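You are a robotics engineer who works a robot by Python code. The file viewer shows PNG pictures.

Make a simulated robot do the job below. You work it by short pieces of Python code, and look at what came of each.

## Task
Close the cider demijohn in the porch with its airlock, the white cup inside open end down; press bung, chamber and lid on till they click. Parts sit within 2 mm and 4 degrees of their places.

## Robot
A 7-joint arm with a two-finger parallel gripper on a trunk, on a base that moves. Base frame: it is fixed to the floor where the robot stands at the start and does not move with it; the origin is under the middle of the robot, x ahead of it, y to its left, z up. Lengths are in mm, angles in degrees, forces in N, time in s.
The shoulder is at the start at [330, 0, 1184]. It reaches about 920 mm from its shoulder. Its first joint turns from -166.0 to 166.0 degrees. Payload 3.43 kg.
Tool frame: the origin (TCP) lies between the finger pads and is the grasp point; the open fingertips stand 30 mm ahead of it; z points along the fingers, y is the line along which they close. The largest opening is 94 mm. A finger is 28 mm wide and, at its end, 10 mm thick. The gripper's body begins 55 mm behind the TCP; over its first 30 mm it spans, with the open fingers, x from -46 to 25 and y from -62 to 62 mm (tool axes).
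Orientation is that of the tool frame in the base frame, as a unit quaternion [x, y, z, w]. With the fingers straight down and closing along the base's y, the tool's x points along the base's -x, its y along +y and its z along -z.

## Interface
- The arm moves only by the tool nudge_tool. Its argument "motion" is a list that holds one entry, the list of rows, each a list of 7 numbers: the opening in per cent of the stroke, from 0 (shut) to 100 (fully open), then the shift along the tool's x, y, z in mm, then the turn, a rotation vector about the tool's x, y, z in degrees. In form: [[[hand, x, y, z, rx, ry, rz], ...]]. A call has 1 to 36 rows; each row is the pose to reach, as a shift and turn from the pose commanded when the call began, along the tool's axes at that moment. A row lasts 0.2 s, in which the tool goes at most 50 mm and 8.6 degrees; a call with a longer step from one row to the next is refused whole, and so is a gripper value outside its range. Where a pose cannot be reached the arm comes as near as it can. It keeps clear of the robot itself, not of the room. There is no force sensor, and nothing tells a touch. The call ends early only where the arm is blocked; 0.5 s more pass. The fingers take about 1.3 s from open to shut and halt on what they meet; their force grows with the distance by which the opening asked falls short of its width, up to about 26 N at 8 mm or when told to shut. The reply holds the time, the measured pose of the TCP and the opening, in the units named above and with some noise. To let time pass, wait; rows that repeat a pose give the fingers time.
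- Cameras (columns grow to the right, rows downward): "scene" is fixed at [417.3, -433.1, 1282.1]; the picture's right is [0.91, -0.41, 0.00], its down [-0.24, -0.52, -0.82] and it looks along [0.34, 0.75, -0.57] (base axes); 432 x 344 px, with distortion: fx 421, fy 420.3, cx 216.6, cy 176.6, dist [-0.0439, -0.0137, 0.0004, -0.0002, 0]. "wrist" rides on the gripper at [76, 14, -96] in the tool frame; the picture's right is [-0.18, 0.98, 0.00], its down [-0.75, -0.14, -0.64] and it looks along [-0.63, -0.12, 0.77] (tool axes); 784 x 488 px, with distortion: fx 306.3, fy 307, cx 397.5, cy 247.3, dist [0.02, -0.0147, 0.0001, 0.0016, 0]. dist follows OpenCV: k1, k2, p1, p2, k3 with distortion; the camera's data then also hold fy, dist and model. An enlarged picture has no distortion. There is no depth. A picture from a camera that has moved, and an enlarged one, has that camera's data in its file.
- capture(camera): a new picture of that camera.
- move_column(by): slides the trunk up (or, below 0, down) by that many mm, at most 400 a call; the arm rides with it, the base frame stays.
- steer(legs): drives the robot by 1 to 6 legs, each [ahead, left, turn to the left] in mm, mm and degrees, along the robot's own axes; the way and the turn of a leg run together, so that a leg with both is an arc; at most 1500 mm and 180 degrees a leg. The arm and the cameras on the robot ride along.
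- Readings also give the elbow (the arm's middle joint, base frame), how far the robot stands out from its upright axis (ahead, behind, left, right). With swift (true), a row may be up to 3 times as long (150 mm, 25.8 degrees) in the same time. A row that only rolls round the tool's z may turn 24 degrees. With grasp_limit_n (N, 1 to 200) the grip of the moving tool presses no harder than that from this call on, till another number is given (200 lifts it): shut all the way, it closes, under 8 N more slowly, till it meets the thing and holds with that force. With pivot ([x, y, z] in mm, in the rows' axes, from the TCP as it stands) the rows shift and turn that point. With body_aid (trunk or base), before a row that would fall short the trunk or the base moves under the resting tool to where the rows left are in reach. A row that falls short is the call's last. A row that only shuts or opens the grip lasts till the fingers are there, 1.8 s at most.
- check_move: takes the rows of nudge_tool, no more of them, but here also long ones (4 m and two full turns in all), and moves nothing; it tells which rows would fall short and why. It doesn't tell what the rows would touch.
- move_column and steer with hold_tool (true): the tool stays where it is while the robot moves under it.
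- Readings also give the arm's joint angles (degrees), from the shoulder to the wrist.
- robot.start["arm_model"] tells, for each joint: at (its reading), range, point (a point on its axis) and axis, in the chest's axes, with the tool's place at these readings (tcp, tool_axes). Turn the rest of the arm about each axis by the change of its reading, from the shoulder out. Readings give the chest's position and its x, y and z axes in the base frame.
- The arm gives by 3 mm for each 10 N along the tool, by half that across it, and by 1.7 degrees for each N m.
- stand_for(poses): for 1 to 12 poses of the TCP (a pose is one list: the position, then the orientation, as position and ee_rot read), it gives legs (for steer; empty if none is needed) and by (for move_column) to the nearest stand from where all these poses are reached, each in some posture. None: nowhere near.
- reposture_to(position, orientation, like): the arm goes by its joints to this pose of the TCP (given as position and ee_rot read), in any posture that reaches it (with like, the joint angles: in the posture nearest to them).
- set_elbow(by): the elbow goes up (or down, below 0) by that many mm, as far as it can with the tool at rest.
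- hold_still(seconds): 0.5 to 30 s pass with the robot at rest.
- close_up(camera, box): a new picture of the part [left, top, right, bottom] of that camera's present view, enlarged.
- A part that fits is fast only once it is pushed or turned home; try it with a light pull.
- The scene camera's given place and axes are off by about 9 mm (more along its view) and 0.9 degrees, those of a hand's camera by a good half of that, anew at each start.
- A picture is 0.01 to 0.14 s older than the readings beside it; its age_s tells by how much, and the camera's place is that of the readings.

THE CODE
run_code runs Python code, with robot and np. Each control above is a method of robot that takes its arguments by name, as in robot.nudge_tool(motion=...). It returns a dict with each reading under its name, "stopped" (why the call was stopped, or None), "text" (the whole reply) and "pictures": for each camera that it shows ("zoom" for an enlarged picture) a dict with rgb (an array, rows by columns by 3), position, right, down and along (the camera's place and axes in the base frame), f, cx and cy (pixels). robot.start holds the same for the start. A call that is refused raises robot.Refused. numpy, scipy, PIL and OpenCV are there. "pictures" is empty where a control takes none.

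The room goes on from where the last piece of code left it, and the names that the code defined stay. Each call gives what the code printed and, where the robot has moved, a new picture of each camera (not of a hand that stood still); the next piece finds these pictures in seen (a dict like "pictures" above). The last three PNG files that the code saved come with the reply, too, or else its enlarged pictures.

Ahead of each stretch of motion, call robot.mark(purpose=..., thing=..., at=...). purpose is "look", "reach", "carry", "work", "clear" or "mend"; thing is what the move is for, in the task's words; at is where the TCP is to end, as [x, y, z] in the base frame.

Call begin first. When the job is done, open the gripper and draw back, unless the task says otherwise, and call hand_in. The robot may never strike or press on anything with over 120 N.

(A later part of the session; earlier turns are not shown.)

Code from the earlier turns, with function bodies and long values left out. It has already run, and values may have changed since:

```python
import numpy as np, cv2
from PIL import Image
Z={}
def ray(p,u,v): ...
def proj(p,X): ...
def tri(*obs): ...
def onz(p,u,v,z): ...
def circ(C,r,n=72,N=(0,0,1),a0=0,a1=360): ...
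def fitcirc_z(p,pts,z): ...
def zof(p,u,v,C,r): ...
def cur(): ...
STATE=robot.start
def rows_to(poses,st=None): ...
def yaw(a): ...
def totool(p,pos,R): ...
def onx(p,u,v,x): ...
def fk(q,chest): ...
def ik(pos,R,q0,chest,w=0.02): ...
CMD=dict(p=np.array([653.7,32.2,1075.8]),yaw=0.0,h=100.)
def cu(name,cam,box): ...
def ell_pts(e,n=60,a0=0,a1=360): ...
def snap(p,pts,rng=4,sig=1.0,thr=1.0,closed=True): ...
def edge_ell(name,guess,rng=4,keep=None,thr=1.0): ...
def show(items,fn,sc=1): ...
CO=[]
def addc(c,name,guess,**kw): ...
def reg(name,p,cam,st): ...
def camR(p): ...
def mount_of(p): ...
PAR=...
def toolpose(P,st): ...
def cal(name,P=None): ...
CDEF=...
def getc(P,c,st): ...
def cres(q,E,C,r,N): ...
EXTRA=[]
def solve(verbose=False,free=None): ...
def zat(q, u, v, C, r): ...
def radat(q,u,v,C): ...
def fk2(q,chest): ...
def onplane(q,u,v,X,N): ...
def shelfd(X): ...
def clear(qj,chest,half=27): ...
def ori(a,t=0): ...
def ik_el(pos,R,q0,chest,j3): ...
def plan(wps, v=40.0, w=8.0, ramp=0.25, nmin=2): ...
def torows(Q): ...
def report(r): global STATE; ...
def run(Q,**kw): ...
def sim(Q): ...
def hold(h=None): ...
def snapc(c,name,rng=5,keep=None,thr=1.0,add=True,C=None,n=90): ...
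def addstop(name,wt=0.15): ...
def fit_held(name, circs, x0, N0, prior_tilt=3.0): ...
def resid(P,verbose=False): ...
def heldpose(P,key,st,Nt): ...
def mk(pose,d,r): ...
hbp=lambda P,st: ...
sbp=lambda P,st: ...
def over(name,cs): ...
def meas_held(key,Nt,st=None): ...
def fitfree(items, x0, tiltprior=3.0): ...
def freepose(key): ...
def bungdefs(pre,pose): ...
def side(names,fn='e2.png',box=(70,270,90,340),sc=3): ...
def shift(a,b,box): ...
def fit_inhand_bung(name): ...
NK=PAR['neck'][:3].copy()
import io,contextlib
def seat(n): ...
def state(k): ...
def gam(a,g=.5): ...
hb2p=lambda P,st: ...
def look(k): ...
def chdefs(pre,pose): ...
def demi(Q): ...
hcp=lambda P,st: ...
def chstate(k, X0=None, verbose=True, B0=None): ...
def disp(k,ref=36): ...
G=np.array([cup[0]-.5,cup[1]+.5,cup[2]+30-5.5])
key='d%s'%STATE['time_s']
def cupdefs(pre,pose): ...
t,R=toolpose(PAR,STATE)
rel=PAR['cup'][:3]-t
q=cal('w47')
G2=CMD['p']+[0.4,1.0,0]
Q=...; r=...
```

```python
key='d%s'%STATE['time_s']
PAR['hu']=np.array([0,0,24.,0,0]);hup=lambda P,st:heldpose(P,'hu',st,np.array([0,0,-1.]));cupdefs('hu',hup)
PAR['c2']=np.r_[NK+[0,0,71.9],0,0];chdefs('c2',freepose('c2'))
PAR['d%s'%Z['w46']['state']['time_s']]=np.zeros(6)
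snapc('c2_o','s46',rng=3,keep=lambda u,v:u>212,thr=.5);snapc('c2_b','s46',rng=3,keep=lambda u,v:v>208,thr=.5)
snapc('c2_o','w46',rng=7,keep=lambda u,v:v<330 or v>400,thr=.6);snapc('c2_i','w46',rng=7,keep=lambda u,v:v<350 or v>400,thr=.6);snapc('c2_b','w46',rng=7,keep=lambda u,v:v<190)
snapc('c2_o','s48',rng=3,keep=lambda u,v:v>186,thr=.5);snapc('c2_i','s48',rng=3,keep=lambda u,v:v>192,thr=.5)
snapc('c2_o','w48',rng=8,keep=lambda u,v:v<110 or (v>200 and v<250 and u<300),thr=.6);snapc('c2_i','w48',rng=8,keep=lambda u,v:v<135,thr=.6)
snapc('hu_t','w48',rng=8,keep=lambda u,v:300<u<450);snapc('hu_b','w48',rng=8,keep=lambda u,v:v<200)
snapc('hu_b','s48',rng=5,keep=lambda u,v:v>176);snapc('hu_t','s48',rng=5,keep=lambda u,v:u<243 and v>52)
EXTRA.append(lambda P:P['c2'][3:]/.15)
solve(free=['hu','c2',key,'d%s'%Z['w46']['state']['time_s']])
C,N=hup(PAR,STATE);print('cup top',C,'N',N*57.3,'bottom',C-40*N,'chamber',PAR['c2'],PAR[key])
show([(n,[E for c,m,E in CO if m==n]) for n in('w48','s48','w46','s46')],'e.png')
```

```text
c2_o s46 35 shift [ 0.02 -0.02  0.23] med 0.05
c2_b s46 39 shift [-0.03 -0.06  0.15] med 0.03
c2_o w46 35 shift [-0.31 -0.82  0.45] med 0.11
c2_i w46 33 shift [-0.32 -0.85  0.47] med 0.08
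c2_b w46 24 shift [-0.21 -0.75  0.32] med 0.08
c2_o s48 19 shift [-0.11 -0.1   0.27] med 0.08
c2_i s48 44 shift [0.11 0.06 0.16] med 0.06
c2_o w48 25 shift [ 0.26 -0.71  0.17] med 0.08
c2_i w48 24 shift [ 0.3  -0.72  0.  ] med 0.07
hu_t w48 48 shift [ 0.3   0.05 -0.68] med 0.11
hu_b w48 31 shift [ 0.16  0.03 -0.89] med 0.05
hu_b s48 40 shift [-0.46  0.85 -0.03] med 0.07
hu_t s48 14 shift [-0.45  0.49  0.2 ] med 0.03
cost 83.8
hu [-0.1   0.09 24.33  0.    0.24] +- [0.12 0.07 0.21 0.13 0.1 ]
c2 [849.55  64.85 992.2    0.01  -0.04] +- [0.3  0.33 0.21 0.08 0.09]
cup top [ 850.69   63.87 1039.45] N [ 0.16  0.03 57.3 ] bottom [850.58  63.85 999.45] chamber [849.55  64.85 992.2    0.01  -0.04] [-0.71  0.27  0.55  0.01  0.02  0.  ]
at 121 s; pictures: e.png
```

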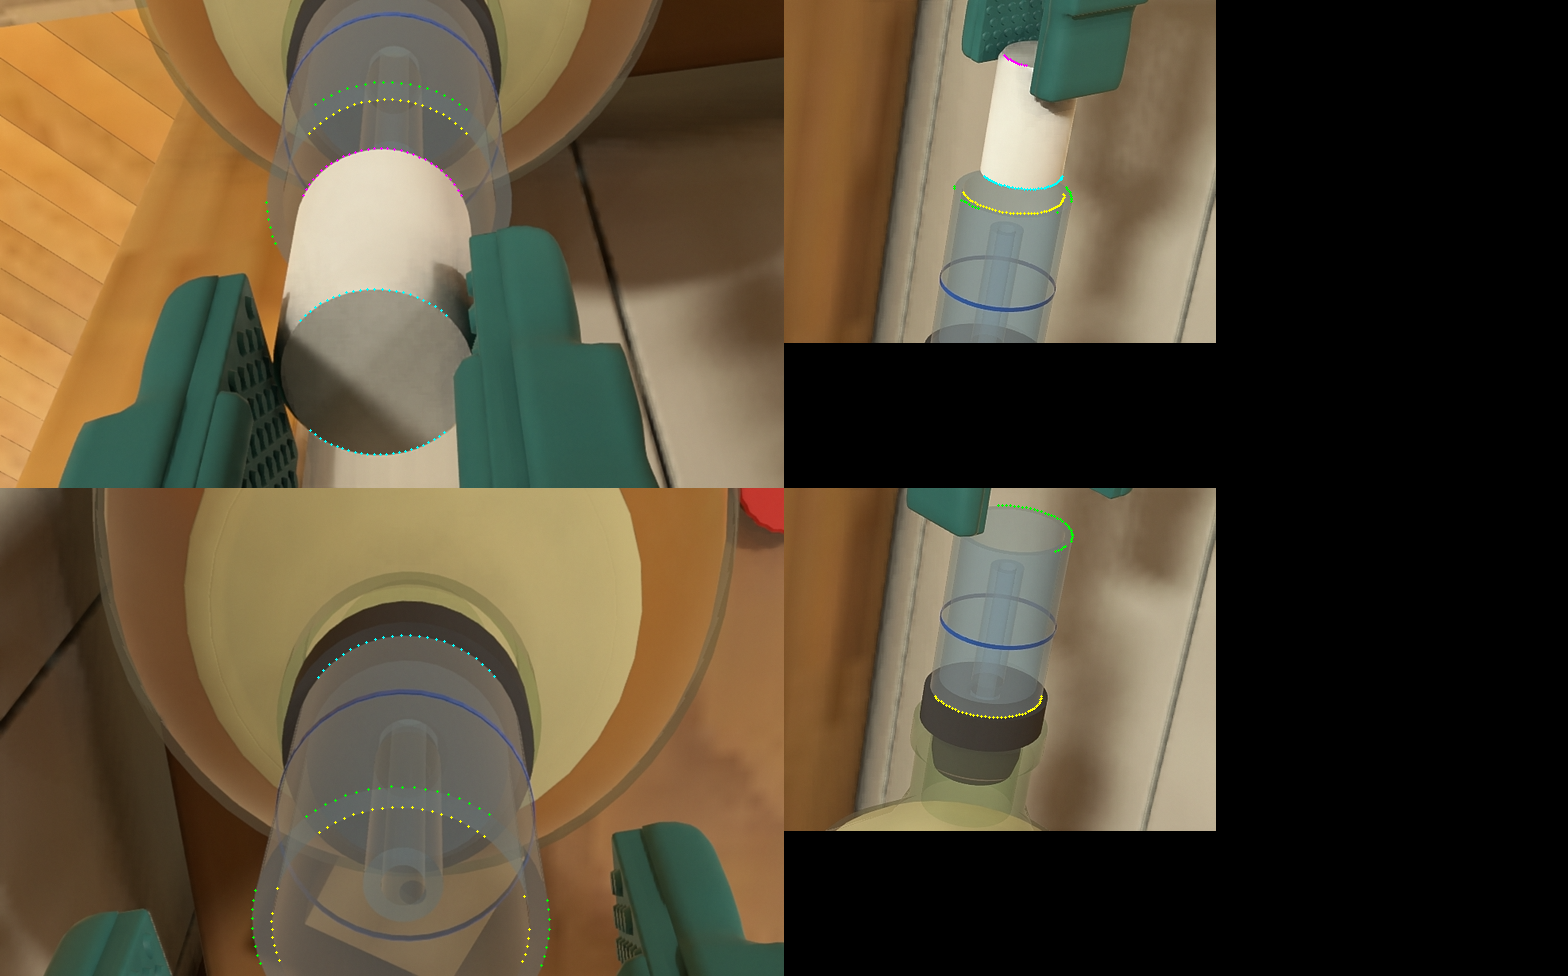

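```python
c2=PAR['c2'][:3].copy();t,R=toolpose(PAR,STATE)
T=CMD['p']+np.r_[c2[:2]-C[:2],c2[2]+1.6+30-t[2]]
robot.mark(purpose='carry',thing='white cup',at=T.tolist())
z0=CMD['p'][2];D=z0-T[2]
r=run([[T[0],T[1],z0-D*f,0,0,0] for f in(.04,.15,.32,.52,.72,.88,.97,1)])
def cupoff(k):
    w,s='w%d'%k,'s%d'%k;cu(w,'wrist',[290,100,500,231]);cu(s,'scene',[285,70,361,130]);addstop(w);key='d%s'%STATE['time_s'];PAR[key]=np.zeros(6)
    return w,s,key
w,s,key=cupoff(49)
show([over(w,['hu_t','hu_b','c2_o','c2_i','c2_b']),over(s,['hu_t','hu_b','c2_o','c2_i'])],'e.png')
```

```text
t 123.4 stopped None pos [851.0, 65.7, 1024.4] cmd [ 848.16   66.88 1023.01] err [ 2.84 -1.18  1.39] roterr [0.   0.   0.11] w 25.6
  q [-51.8, 80.7, 83.9, 85.0, -80.1, -95.0, -32.5] elbow [584.5, 266.1, 1205.3] chest [330.5, 0.9, 1262.9] base [0.3, 3.7, -0.1] shelf clear 60.1
at 123 s; pictures: scene, wrist, w49.png, s49.png, e.png
```

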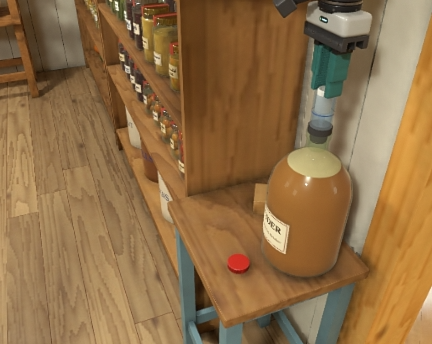

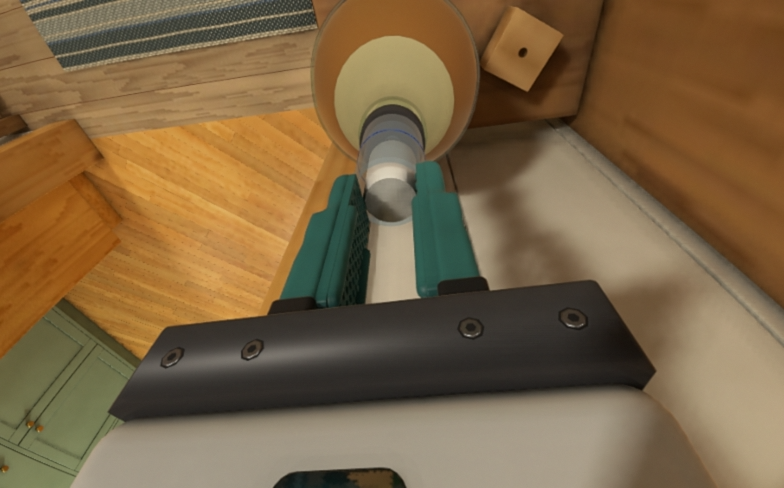

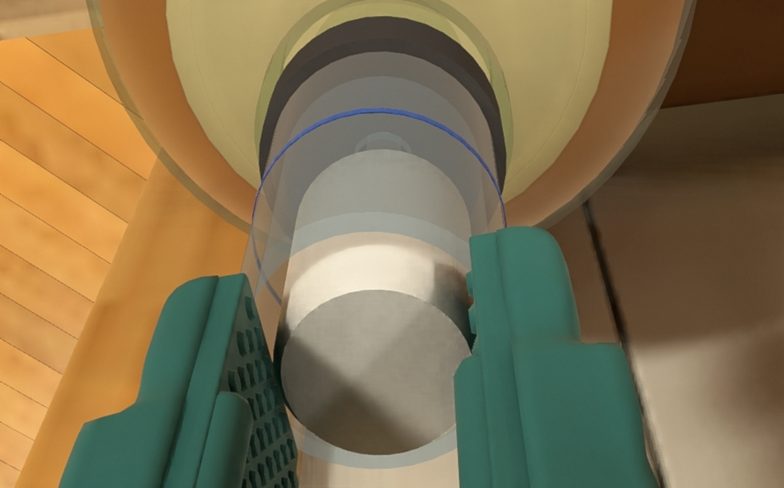

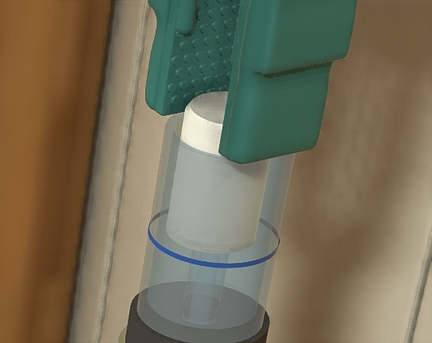

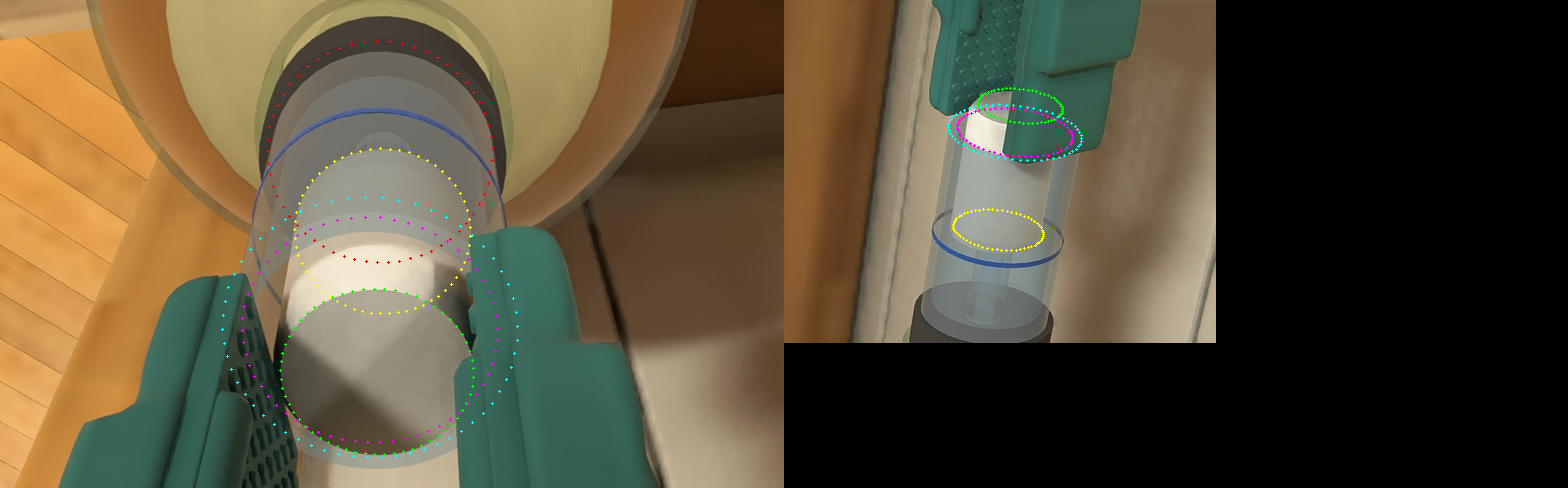

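```python
def cupfit(w,s,key,init):
    PAR[key]=np.r_[init,0,0,0.]
    for rng in(6,3):
        with contextlib.redirect_stdout(io.StringIO()):
            snapc('c2_o',w,rng=rng,keep=lambda u,v:(v<235 and 300<u<450) or (v>450 and 320<u<440),thr=.6);snapc('c2_i',w,rng=rng,keep=lambda u,v:v<255 and 320<u<440,thr=.6);snapc('c2_b',w,rng=rng,keep=lambda u,v:v<95)
            snapc('hu_b',s,rng=min(rng,4),keep=lambda u,v:v>236 and v<252,thr=.5);snapc('hu_t',s,rng=min(rng,4),keep=lambda u,v:u<222 and v>110,thr=.5);snapc('hu_t',w,rng=3,keep=lambda u,v:300<u<450)
            solve(free=[key])
    C,N=hup(PAR,STATE);t,R=toolpose(PAR,STATE);print('d',PAR[key],'cup top off',C-c2,'bottom off',C-40*N-c2,'tip above rim',t[2]-30-c2[2],'hand-cmd',t-CMD['p'])
    show([over(w,['hu_t','hu_b','c2_o','c2_i','c2_b']),over(s,['hu_t','hu_b','c2_o','c2_i'])],'e.png');return C
C=cupfit(w,s,key,[-1.6,-.5,-.7])
```

```text
d [-1.65 -0.09 -0.46 -0.02 -0.15 -0.  ] cup top off [-0.48  0.77  7.28] bottom off [ -0.49   0.73 -32.72] tip above rim 1.6129067957992902 hand-cmd [ 0.72 -1.33  0.8 ]
at 123 s; pictures: e.png
```

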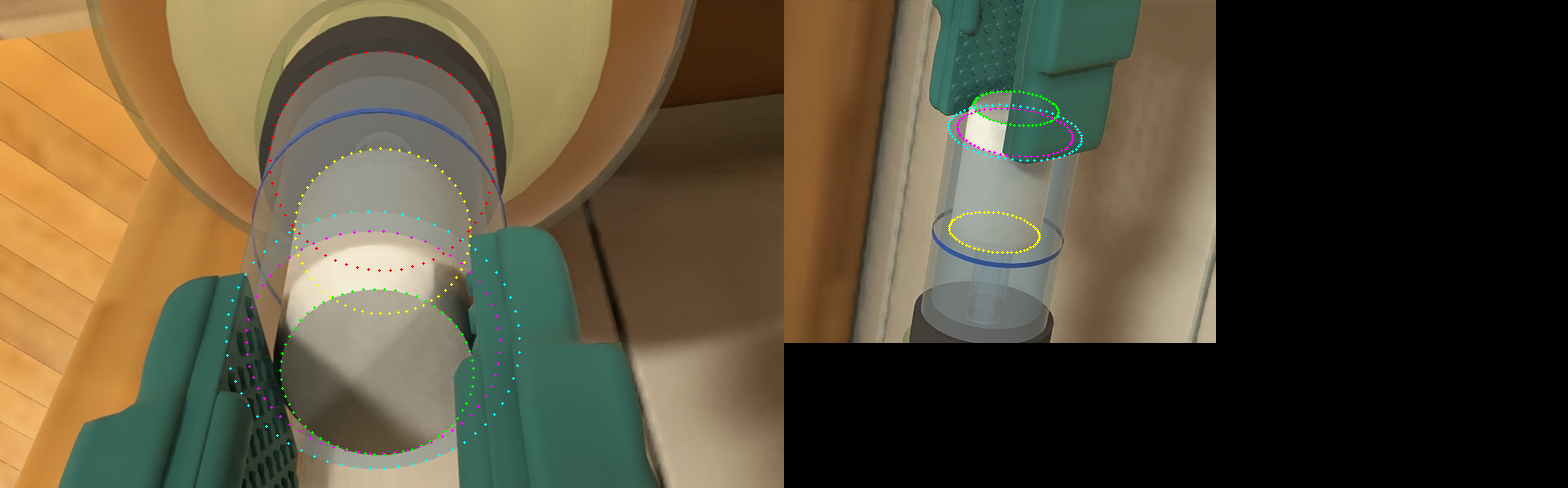

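```python
T=CMD['p']+[0.4,-0.75,-0.6]
robot.mark(purpose='carry',thing='white cup',at=T.tolist())
r=run([[*T,0,0,0],[*T,0,0,0],[*T,0,0,0],[*T,0,0,44]])
cu('w50','wrist',[290,100,500,231]);cu('s50','scene',[285,78,357,135]);addstop('w50');key='d%s'%STATE['time_s'];PAR[key]=np.zeros(6)
Image.fromarray(Z['s50']['rgb']).resize((1296,1029),Image.LANCZOS).save('e.png')
```

```text
t 124.7 stopped None pos [850.7, 65.8, 1023.0] cmd [ 848.56   66.13 1022.41] err [ 2.14 -0.33  0.59] roterr [0.   0.   0.11] w 41.4
  q [-51.7, 80.5, 84.0, 85.0, -79.9, -94.9, -32.6] elbow [588.9, 263.8, 1205.9] chest [330.5, 0.9, 1262.8] base [0.3, 3.7, -0.1] shelf clear 60.6
at 125 s; pictures: scene, wrist, w50.png, s50.png, e.png
```

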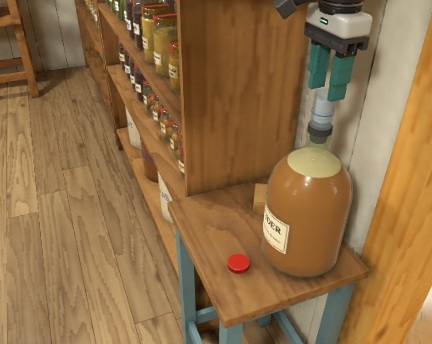

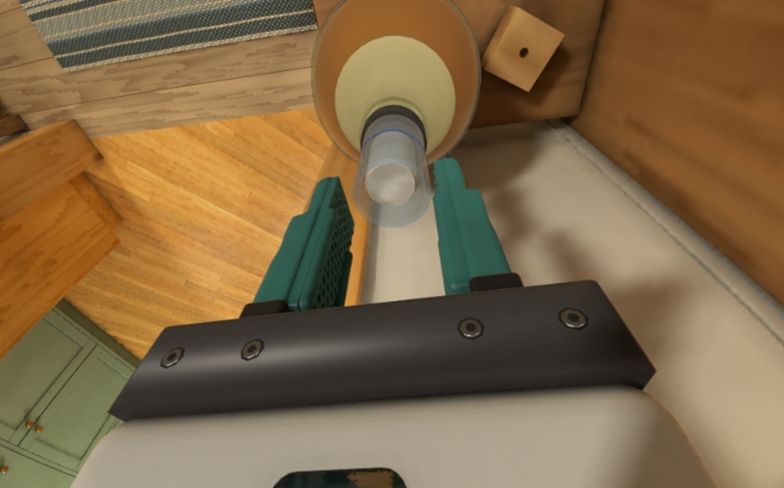

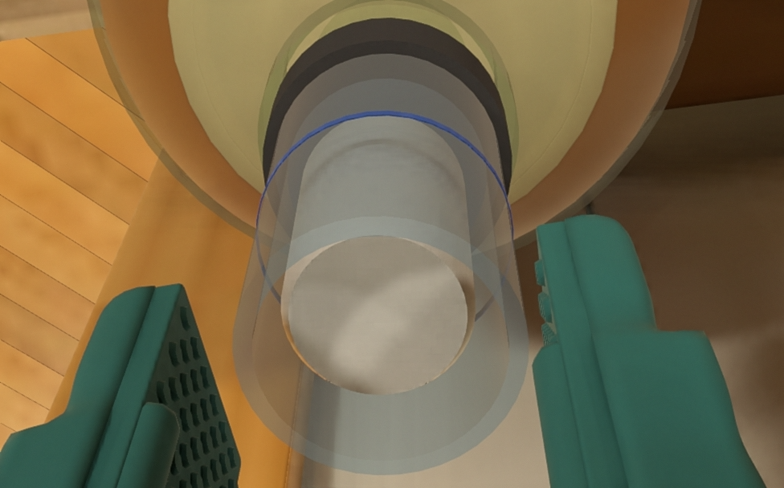

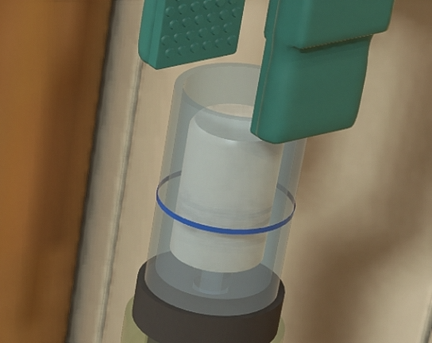

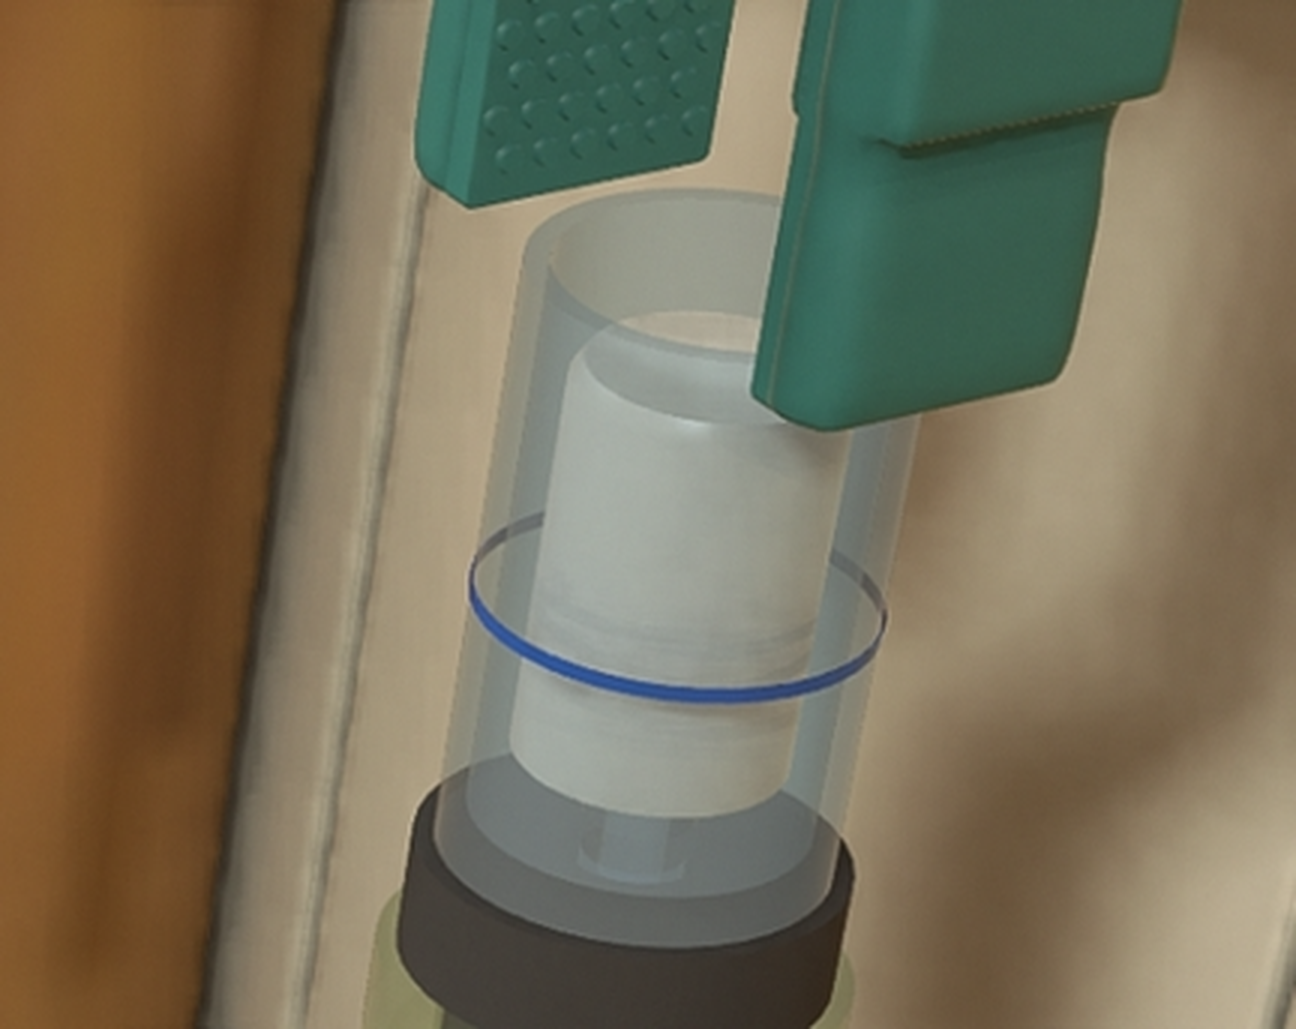

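```python
w,s='w50','s50';PAR[key]=np.array([-2,-.8,0,0,0,0.])
PAR['u2']=np.r_[c2+[0,-1,-10],0,0];cupdefs('u2',freepose('u2'))
for rng in(8,3):
    with contextlib.redirect_stdout(io.StringIO()):
        snapc('c2_o',w,rng=rng,keep=lambda u,v:(v<235 and 320<u<450) or (v>350),thr=.6);snapc('c2_i',w,rng=rng,keep=lambda u,v:v>400,thr=.6);snapc('c2_b',w,rng=rng,keep=lambda u,v:v<95)
        solve(free=[key])
for rng in(6,3):
    with contextlib.redirect_stdout(io.StringIO()):
        snapc('u2_t',w,rng=rng+2*(rng>3),keep=lambda u,v:v>350 or u>450 or v<250,thr=.6)
        snapc('u2_b',s,rng=min(rng,5),keep=lambda u,v:v>256,thr=.6);snapc('u2_t',s,rng=min(rng,5),keep=lambda u,v:u<248 and (v<112 or v>130),thr=.5)
        snapc('c2_o',s,rng=3,keep=lambda u,v:u<250 and v<78,thr=.5);snapc('c2_b',s,rng=3,keep=lambda u,v:v>296,thr=.5)
        solve(free=['u2',key])
solve(free=['u2',key,'c2']);C,N=freepose('u2')(PAR,STATE);c2=PAR['c2'][:3].copy();print('top off',C-c2,'bottom off',C-40*N-c2,'tilt',PAR['u2'][3:])
show([over(w,['u2_t','u2_b','c2_o','c2_i','c2_b']),over(s,['u2_t','u2_b','c2_o','c2_i','c2_b'])],'e.png',1.0)
```

```text
cost 95.3
c2 [849.56  64.86 992.19   0.01  -0.  ] +- [0.02 0.02 0.04 0.04 0.04]
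u2 [849.1   64.42 983.19  -0.1    0.14] +- [0.07 0.06 0.08 0.29 0.24]
top off [-0.46 -0.44 -9.  ] bottom off [ -0.56  -0.51 -49.  ] tilt [-0.1   0.14]
at 125 s; pictures: e.png
```

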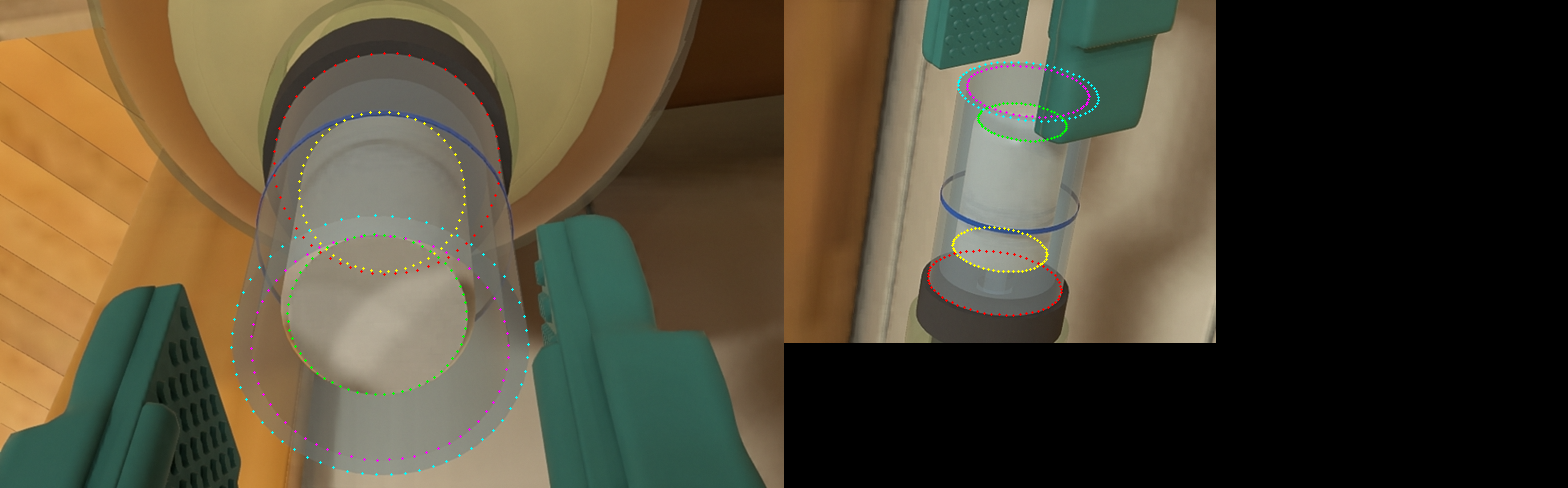

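```python
q=cal('w47lid');L=PAR['lid']
print('flat top',[ (z,fitcirc_z(q,[(300,180),(365,150),(430,142),(500,153),(545,180),(245,225)],z)) for z in(632,)],'outline',fitcirc_z(q,[(578,245),(560,300),(490,385),(410,425),(330,438),(260,432)],631),'bottom',fitcirc_z(q,[(385,79),(435,83),(335,86),(280,106),(232,138),(482,100)],620))
G=np.array([713.8-.4,84.3+1.2,653.3])
Q=plan([([815,69,1030],0,0,52),([740,78,985],0,0,64),([708,84,850],0,0,66),([711,85,730],0,0,66),(G,0,0,66)],v=40)
print(demi(Q),Q[:,:3].round(0).tolist())
if sim(Q)>10 and min(demi(Q))>8:
    robot.mark(purpose='reach',thing='lid',at=G.tolist())
    r=run(Q)
    cu('w51','wrist',[290,110,510,247]);cu('s51','scene',[200,235,272,292]);addstop('w51');PAR['d%s'%STATE['time_s']]=np.zeros(6)
    show([over('w51',['lid']),over('s51',['lid'])],'e.png')
```

```text
flat top [(632, (array([713.64,  85.06,  21.1 ]), np.float64(0.19389016242979906)))] outline (array([714.02,  84.24,  23.12]), np.float64(0.3071273801553467)) bottom (array([713.8 ,  84.24,  22.61]), np.float64(0.09380275209989009))
[60, 64, 67, 68, 76, 85, 70, 59, 52, 40, 28, 22, 21, 20, 20, 20] [[844.0, 66.0, 1024.0], [830.0, 68.0, 1028.0], [806.0, 70.0, 1029.0], [775.0, 73.0, 1017.0], [746.0, 77.0, 993.0], [728.0, 80.0, 959.0], [717.0, 82.0, 922.0], [710.0, 83.0, 884.0], [708.0, 84.0, 846.0], [709.0, 84.0, 807.0], [710.0, 85.0, 769.0], [711.0, 85.0, 730.0], [712.0, 85.0, 697.0], [713.0, 85.0, 673.0], [713.0, 85.0, 658.0], [713.0, 86.0, 653.0]]
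16 rows; shelf clearance [60.4, 60.3, 62.1, 68.6, 78.7, 87.8, 95.6, 102.2, 107.2, 111.3, 115.6, 120.1, 124.5, 127.9, 130.0, 130.8] end q [-67.14  51.02 112.09  77.07 -52.77 -64.81 -26.44] every row is in reach
t 128.4 stopped None pos [716.8, 85.7, 653.9] cmd [713.4  85.5 653.3] err [3.4 0.2 0.6] roterr [0.11 0.11 0.  ] w 61.8
  q [-67.2, 50.0, 110.5, 76.4, -51.7, -65.9, -25.4] elbow [471.8, 240.3, 1015.7] chest [330.0, 0.4, 1266.0] base [0.3, 3.7, -0.1] shelf clear 131.8
at 128 s; pictures: scene, wrist, w51.png, s51.png, e.png
```

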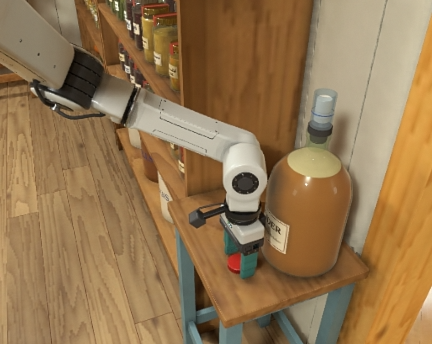

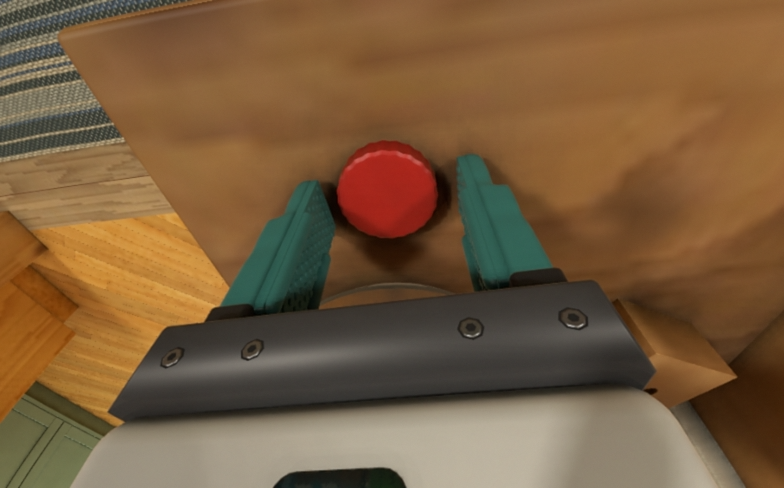

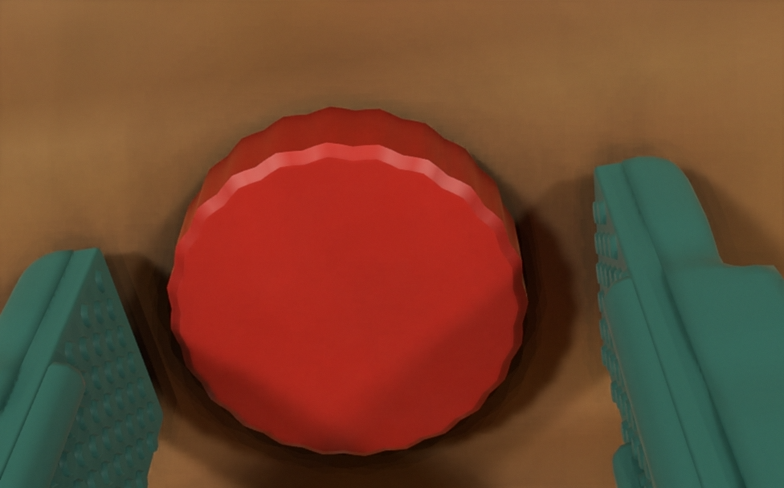

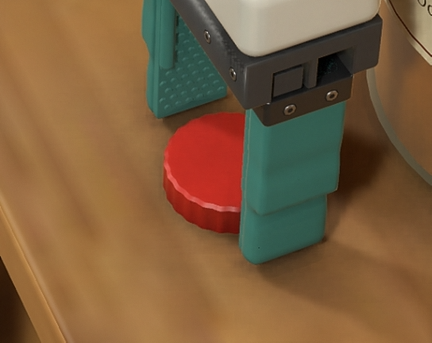

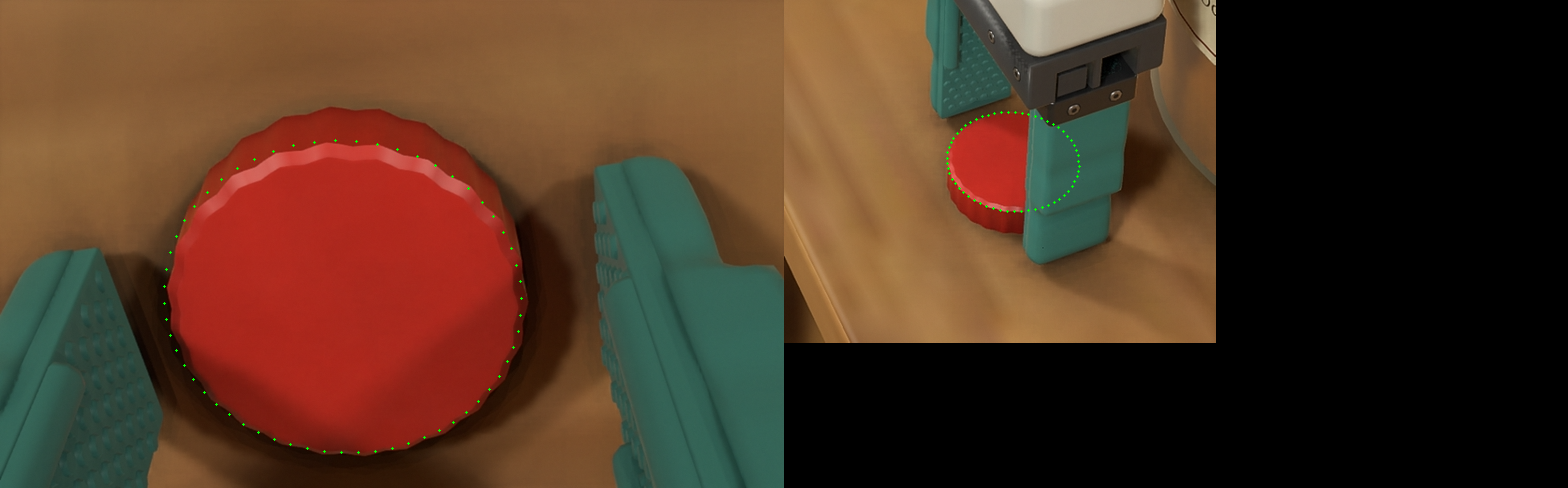

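```python
import inspect
print(CMD); print({k:STATE[k] for k in STATE if k not in('text','pictures')})
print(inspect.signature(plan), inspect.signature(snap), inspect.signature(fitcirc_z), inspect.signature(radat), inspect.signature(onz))
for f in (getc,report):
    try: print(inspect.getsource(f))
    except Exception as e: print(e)
cu('w52','wrist',[290,100,500,231]); 
r=robot.capture(camera='scene'); Image.fromarray(r['pictures']['scene']['rgb']).resize((1296,1032),Image.LANCZOS).save('sfull.png')
r=robot.capture(camera='wrist'); Image.fromarray(r['pictures']['wrist']['rgb']).save('wfull.png')
```

```text
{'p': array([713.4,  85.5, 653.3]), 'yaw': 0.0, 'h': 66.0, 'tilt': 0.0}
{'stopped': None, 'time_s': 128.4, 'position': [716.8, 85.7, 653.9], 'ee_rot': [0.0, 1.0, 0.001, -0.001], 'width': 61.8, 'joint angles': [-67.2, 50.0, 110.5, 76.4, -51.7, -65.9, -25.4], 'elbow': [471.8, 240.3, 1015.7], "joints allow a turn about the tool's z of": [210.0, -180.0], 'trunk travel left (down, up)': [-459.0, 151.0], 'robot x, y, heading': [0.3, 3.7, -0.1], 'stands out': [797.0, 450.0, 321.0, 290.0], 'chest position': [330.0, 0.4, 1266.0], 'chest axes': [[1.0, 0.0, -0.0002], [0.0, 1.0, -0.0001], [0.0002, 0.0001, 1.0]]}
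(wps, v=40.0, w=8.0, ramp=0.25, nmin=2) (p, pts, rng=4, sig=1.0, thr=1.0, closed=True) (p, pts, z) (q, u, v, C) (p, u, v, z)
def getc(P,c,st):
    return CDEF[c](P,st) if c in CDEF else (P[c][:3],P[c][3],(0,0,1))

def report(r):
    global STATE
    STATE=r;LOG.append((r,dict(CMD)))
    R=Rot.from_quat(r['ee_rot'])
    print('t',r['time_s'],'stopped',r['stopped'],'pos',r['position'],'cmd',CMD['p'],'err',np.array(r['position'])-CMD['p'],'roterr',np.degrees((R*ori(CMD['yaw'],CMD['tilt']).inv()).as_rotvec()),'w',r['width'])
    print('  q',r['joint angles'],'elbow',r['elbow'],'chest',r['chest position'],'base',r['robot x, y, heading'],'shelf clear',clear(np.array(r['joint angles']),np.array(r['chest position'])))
at 128 s; pictures: w52.png, sfull.png, wfull.png
```

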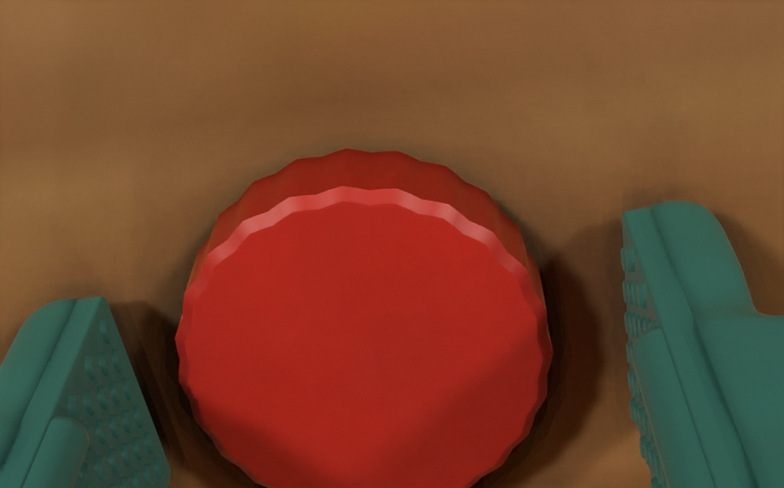

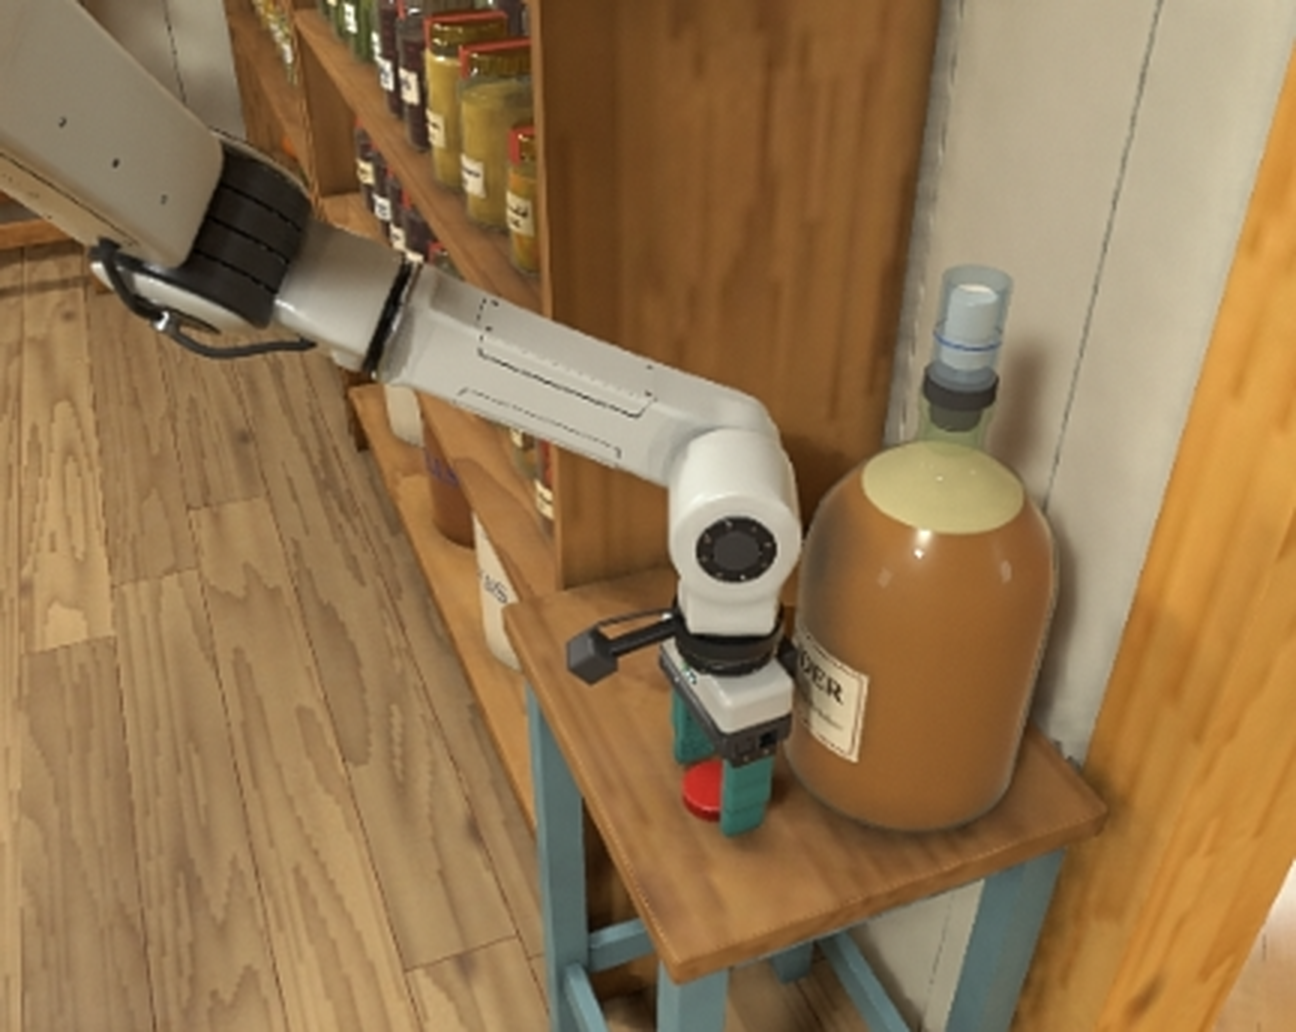

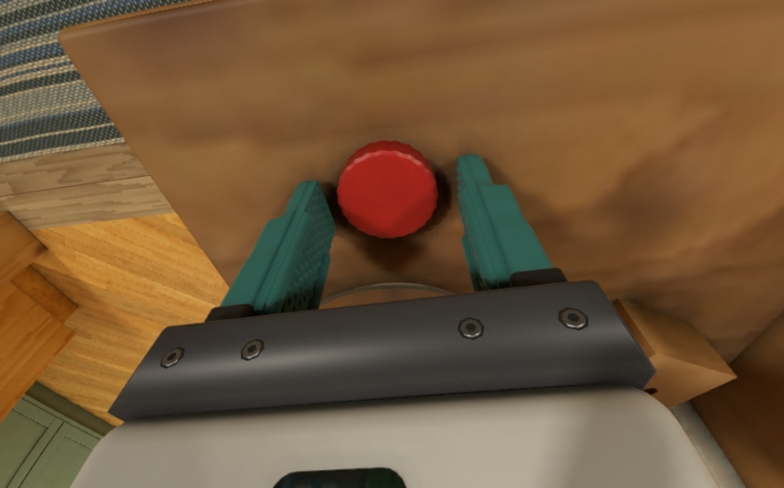

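```python
robot.mark(purpose='reach',thing='lid',at=[713.8,84.3,652.7])
run([[711.0,84.8,652.4,0,0,58],[711.0,84.8,652.4,0,0,30]],grasp_limit_n=200)
cu('w53','wrist',[290,110,510,247])
```

```text
t 129.2 stopped None pos [713.3, 84.4, 653.6] cmd [711.   84.8 652.4] err [ 2.3 -0.4  1.2] roterr [0.11 0.11 0.  ] w 44.6
  q [-67.3, 50.5, 111.6, 77.0, -52.1, -65.4, -26.2] elbow [468.5, 242.0, 1018.3] chest [330.9, 1.0, 1264.6] base [0.3, 3.7, -0.1] shelf clear 131.7
at 129 s; pictures: scene, wrist, w53.png
```

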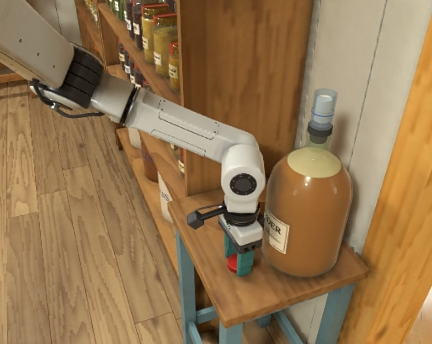

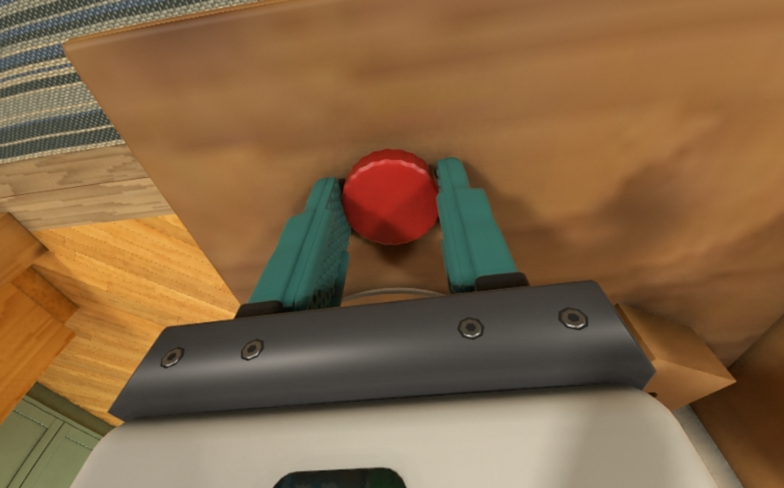

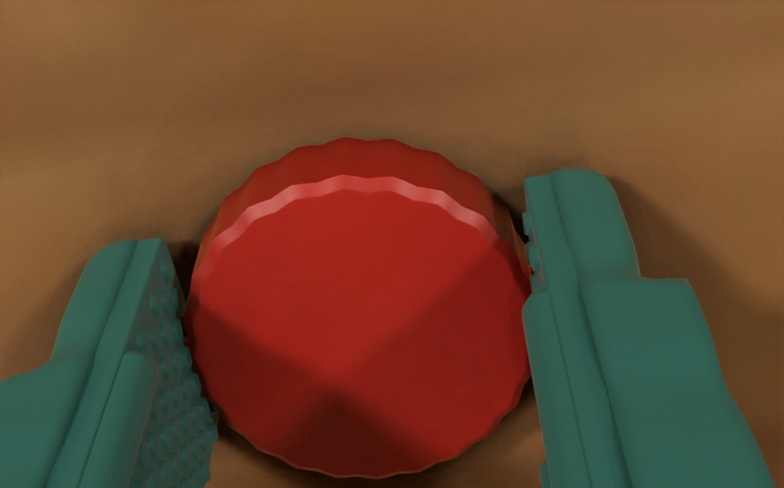

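```python
addstop('w53');PAR['d%s'%STATE['time_s']]=np.zeros(6)
t,R=toolpose(PAR,STATE);print(t)
# held lid: reference = centre of top face
Ltop=np.array([713.78,84.28,632.0])
PAR['hl']=np.r_[R.inv().apply(Ltop-t),0,0];print(PAR['hl'])
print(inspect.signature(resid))
hlp=lambda P,st:heldpose(P,'hl',st,np.array([0,0,-1.]))
CDEF['hl_t']=mk(hlp,lambda P:0.,lambda P:21.3)
CDEF['hl_r']=mk(hlp,lambda P:1.,lambda P:22.7)
CDEF['hl_b']=mk(hlp,lambda P:12.,lambda P:22.7)
show([over('w53',['hl_t','hl_r','hl_b'])],'e.png',sc=1.5)
Q=plan([((711,84.8,760),0,0,30),((715,82,930),0,0,30),((770,75,1035),0,0,30),((825,68,1047),0,0,30),((848.6,66.1,1036),0,0,30)],v=40)
print(np.round(Q[:,:3],1)); sim(Q); print(demi(Q))
```

```text
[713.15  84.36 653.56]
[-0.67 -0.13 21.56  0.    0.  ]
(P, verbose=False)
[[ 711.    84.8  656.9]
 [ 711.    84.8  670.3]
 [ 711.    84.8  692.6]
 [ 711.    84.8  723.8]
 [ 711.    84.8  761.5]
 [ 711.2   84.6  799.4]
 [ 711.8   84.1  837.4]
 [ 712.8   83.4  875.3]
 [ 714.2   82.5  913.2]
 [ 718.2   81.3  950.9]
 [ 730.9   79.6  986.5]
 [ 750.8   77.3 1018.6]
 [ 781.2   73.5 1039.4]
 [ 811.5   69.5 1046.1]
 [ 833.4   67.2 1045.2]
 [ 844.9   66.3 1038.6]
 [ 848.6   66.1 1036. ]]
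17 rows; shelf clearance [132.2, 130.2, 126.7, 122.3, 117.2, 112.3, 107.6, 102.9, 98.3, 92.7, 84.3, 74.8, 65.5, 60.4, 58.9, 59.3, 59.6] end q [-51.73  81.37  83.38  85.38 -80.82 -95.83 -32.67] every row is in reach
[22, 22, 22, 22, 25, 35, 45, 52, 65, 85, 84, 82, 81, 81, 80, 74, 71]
at 129 s; pictures: scene, wrist, e.png
```

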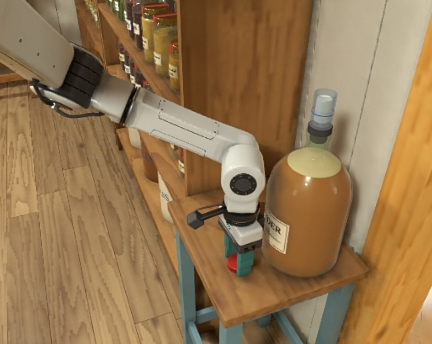

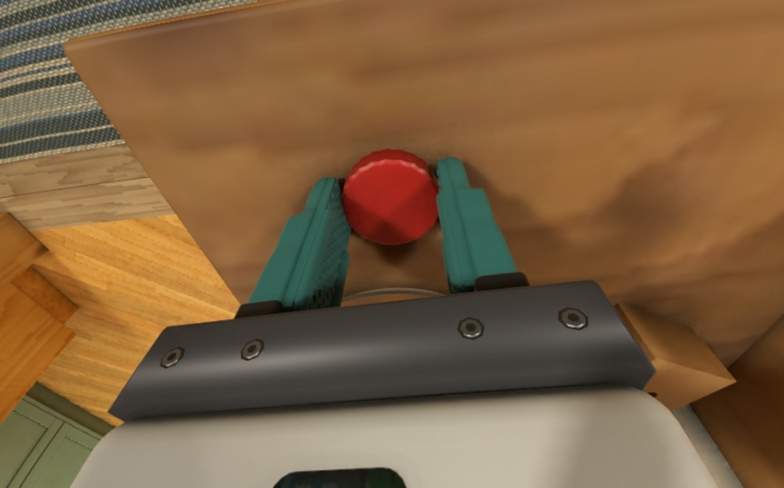

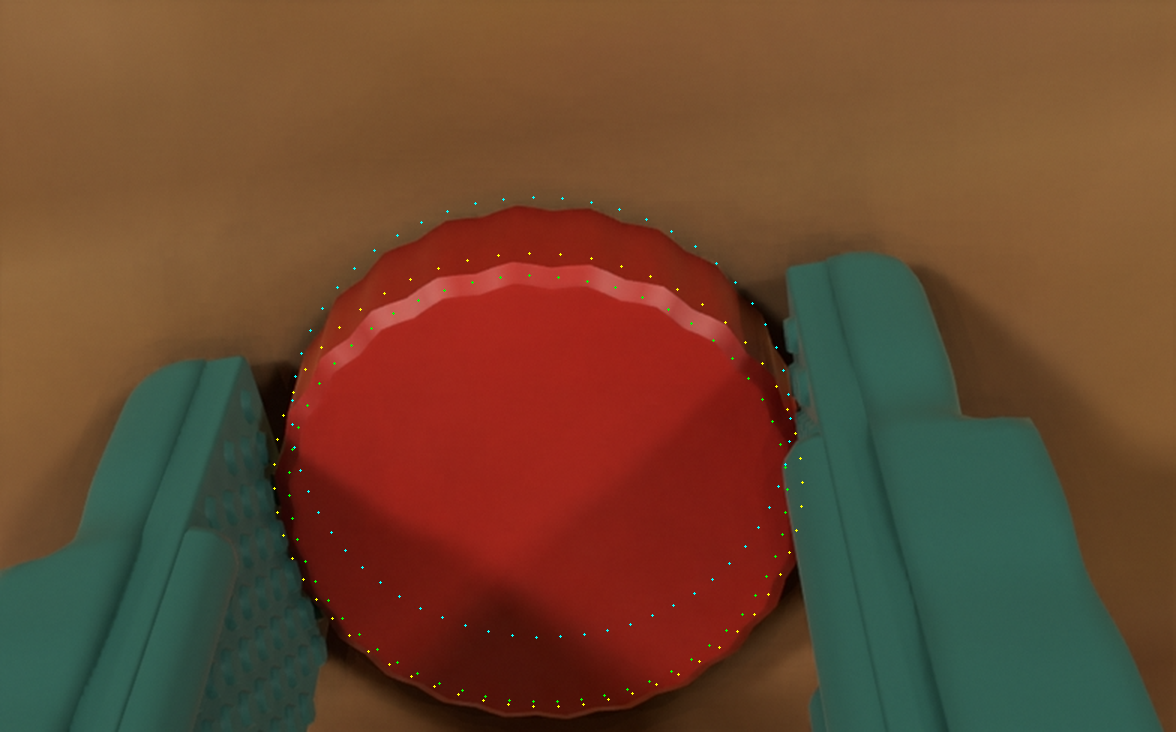

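```python
robot.mark(purpose='carry',thing='lid',at=[848.6,66.1,1018])
Q=plan([((711,84.8,760),0,0,30),((715,82,930),0,0,30),((770,75,1035),0,0,30),((825,68,1047),0,0,30),((847.6,66.1,1036),0,0,30)],v=40)
run(Q)
cu('w54','wrist',[290,100,510,237]);cu('s54','scene',[285,70,361,130])
```

```text
t 133.1 stopped None pos [847.8, 64.5, 1036.8] cmd [ 847.6   66.1 1036. ] err [ 0.2 -1.6  0.8] roterr [-0.11  0.11  0.11] w 44.6
  q [-51.7, 80.6, 82.6, 85.5, -80.0, -96.5, -32.7] elbow [583.6, 265.6, 1212.3] chest [329.9, 0.3, 1267.2] base [0.3, 3.7, -0.1] shelf clear 61.4
at 133 s; pictures: scene, wrist, w54.png, s54.png
```

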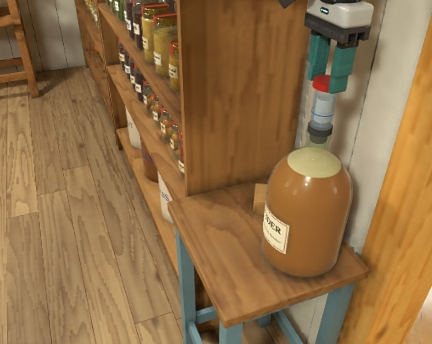

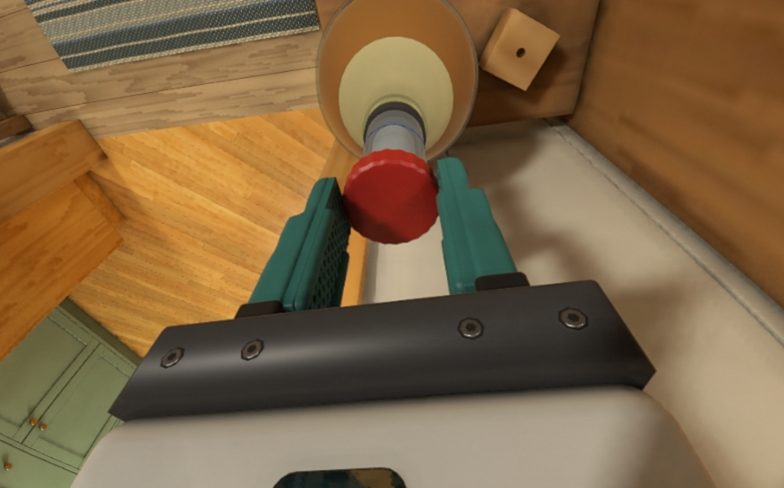

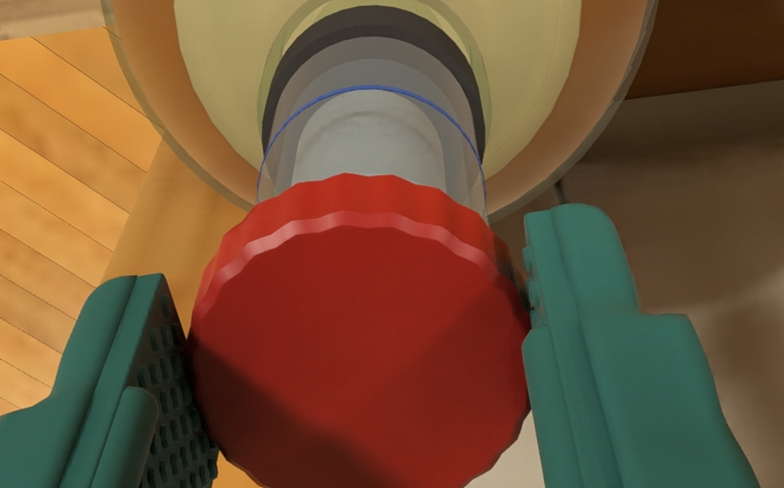

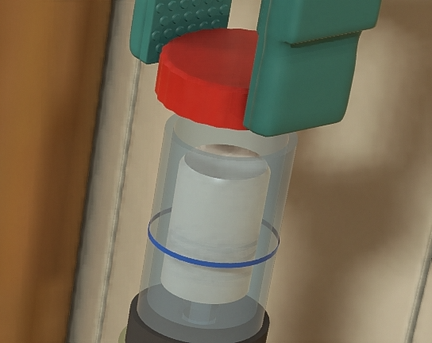

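```python
addstop('w54');PAR['d%s'%STATE['time_s']]=np.zeros(6)
cu('w54b','wrist',[290,110,510,247])
print(shift('w53','w54b',(260,150,460,240)))
PAR['hl'][:3]+= [-0.8,0,0]
show([over('w54',['hl_t','hl_r','hl_b','c2_b','c2_l']),over('w54b',['hl_t','hl_r','hl_b','c2_b','c2_l'])],'e.png',sc=1.2)
show([over('s54',['hl_t','hl_r','hl_b','c2_b','c2_o'])],'e2.png',sc=3)
print(toolpose(PAR,STATE)[0], hlp(PAR,STATE))
```

```text
(array([-0.13,  0.06]), 0.624)
[ 847.78   64.57 1036.66] (array([ 849.22,   64.4 , 1015.09]), array([0., 0., 1.]))
at 133 s; pictures: w54b.png, e.png, e2.png
```

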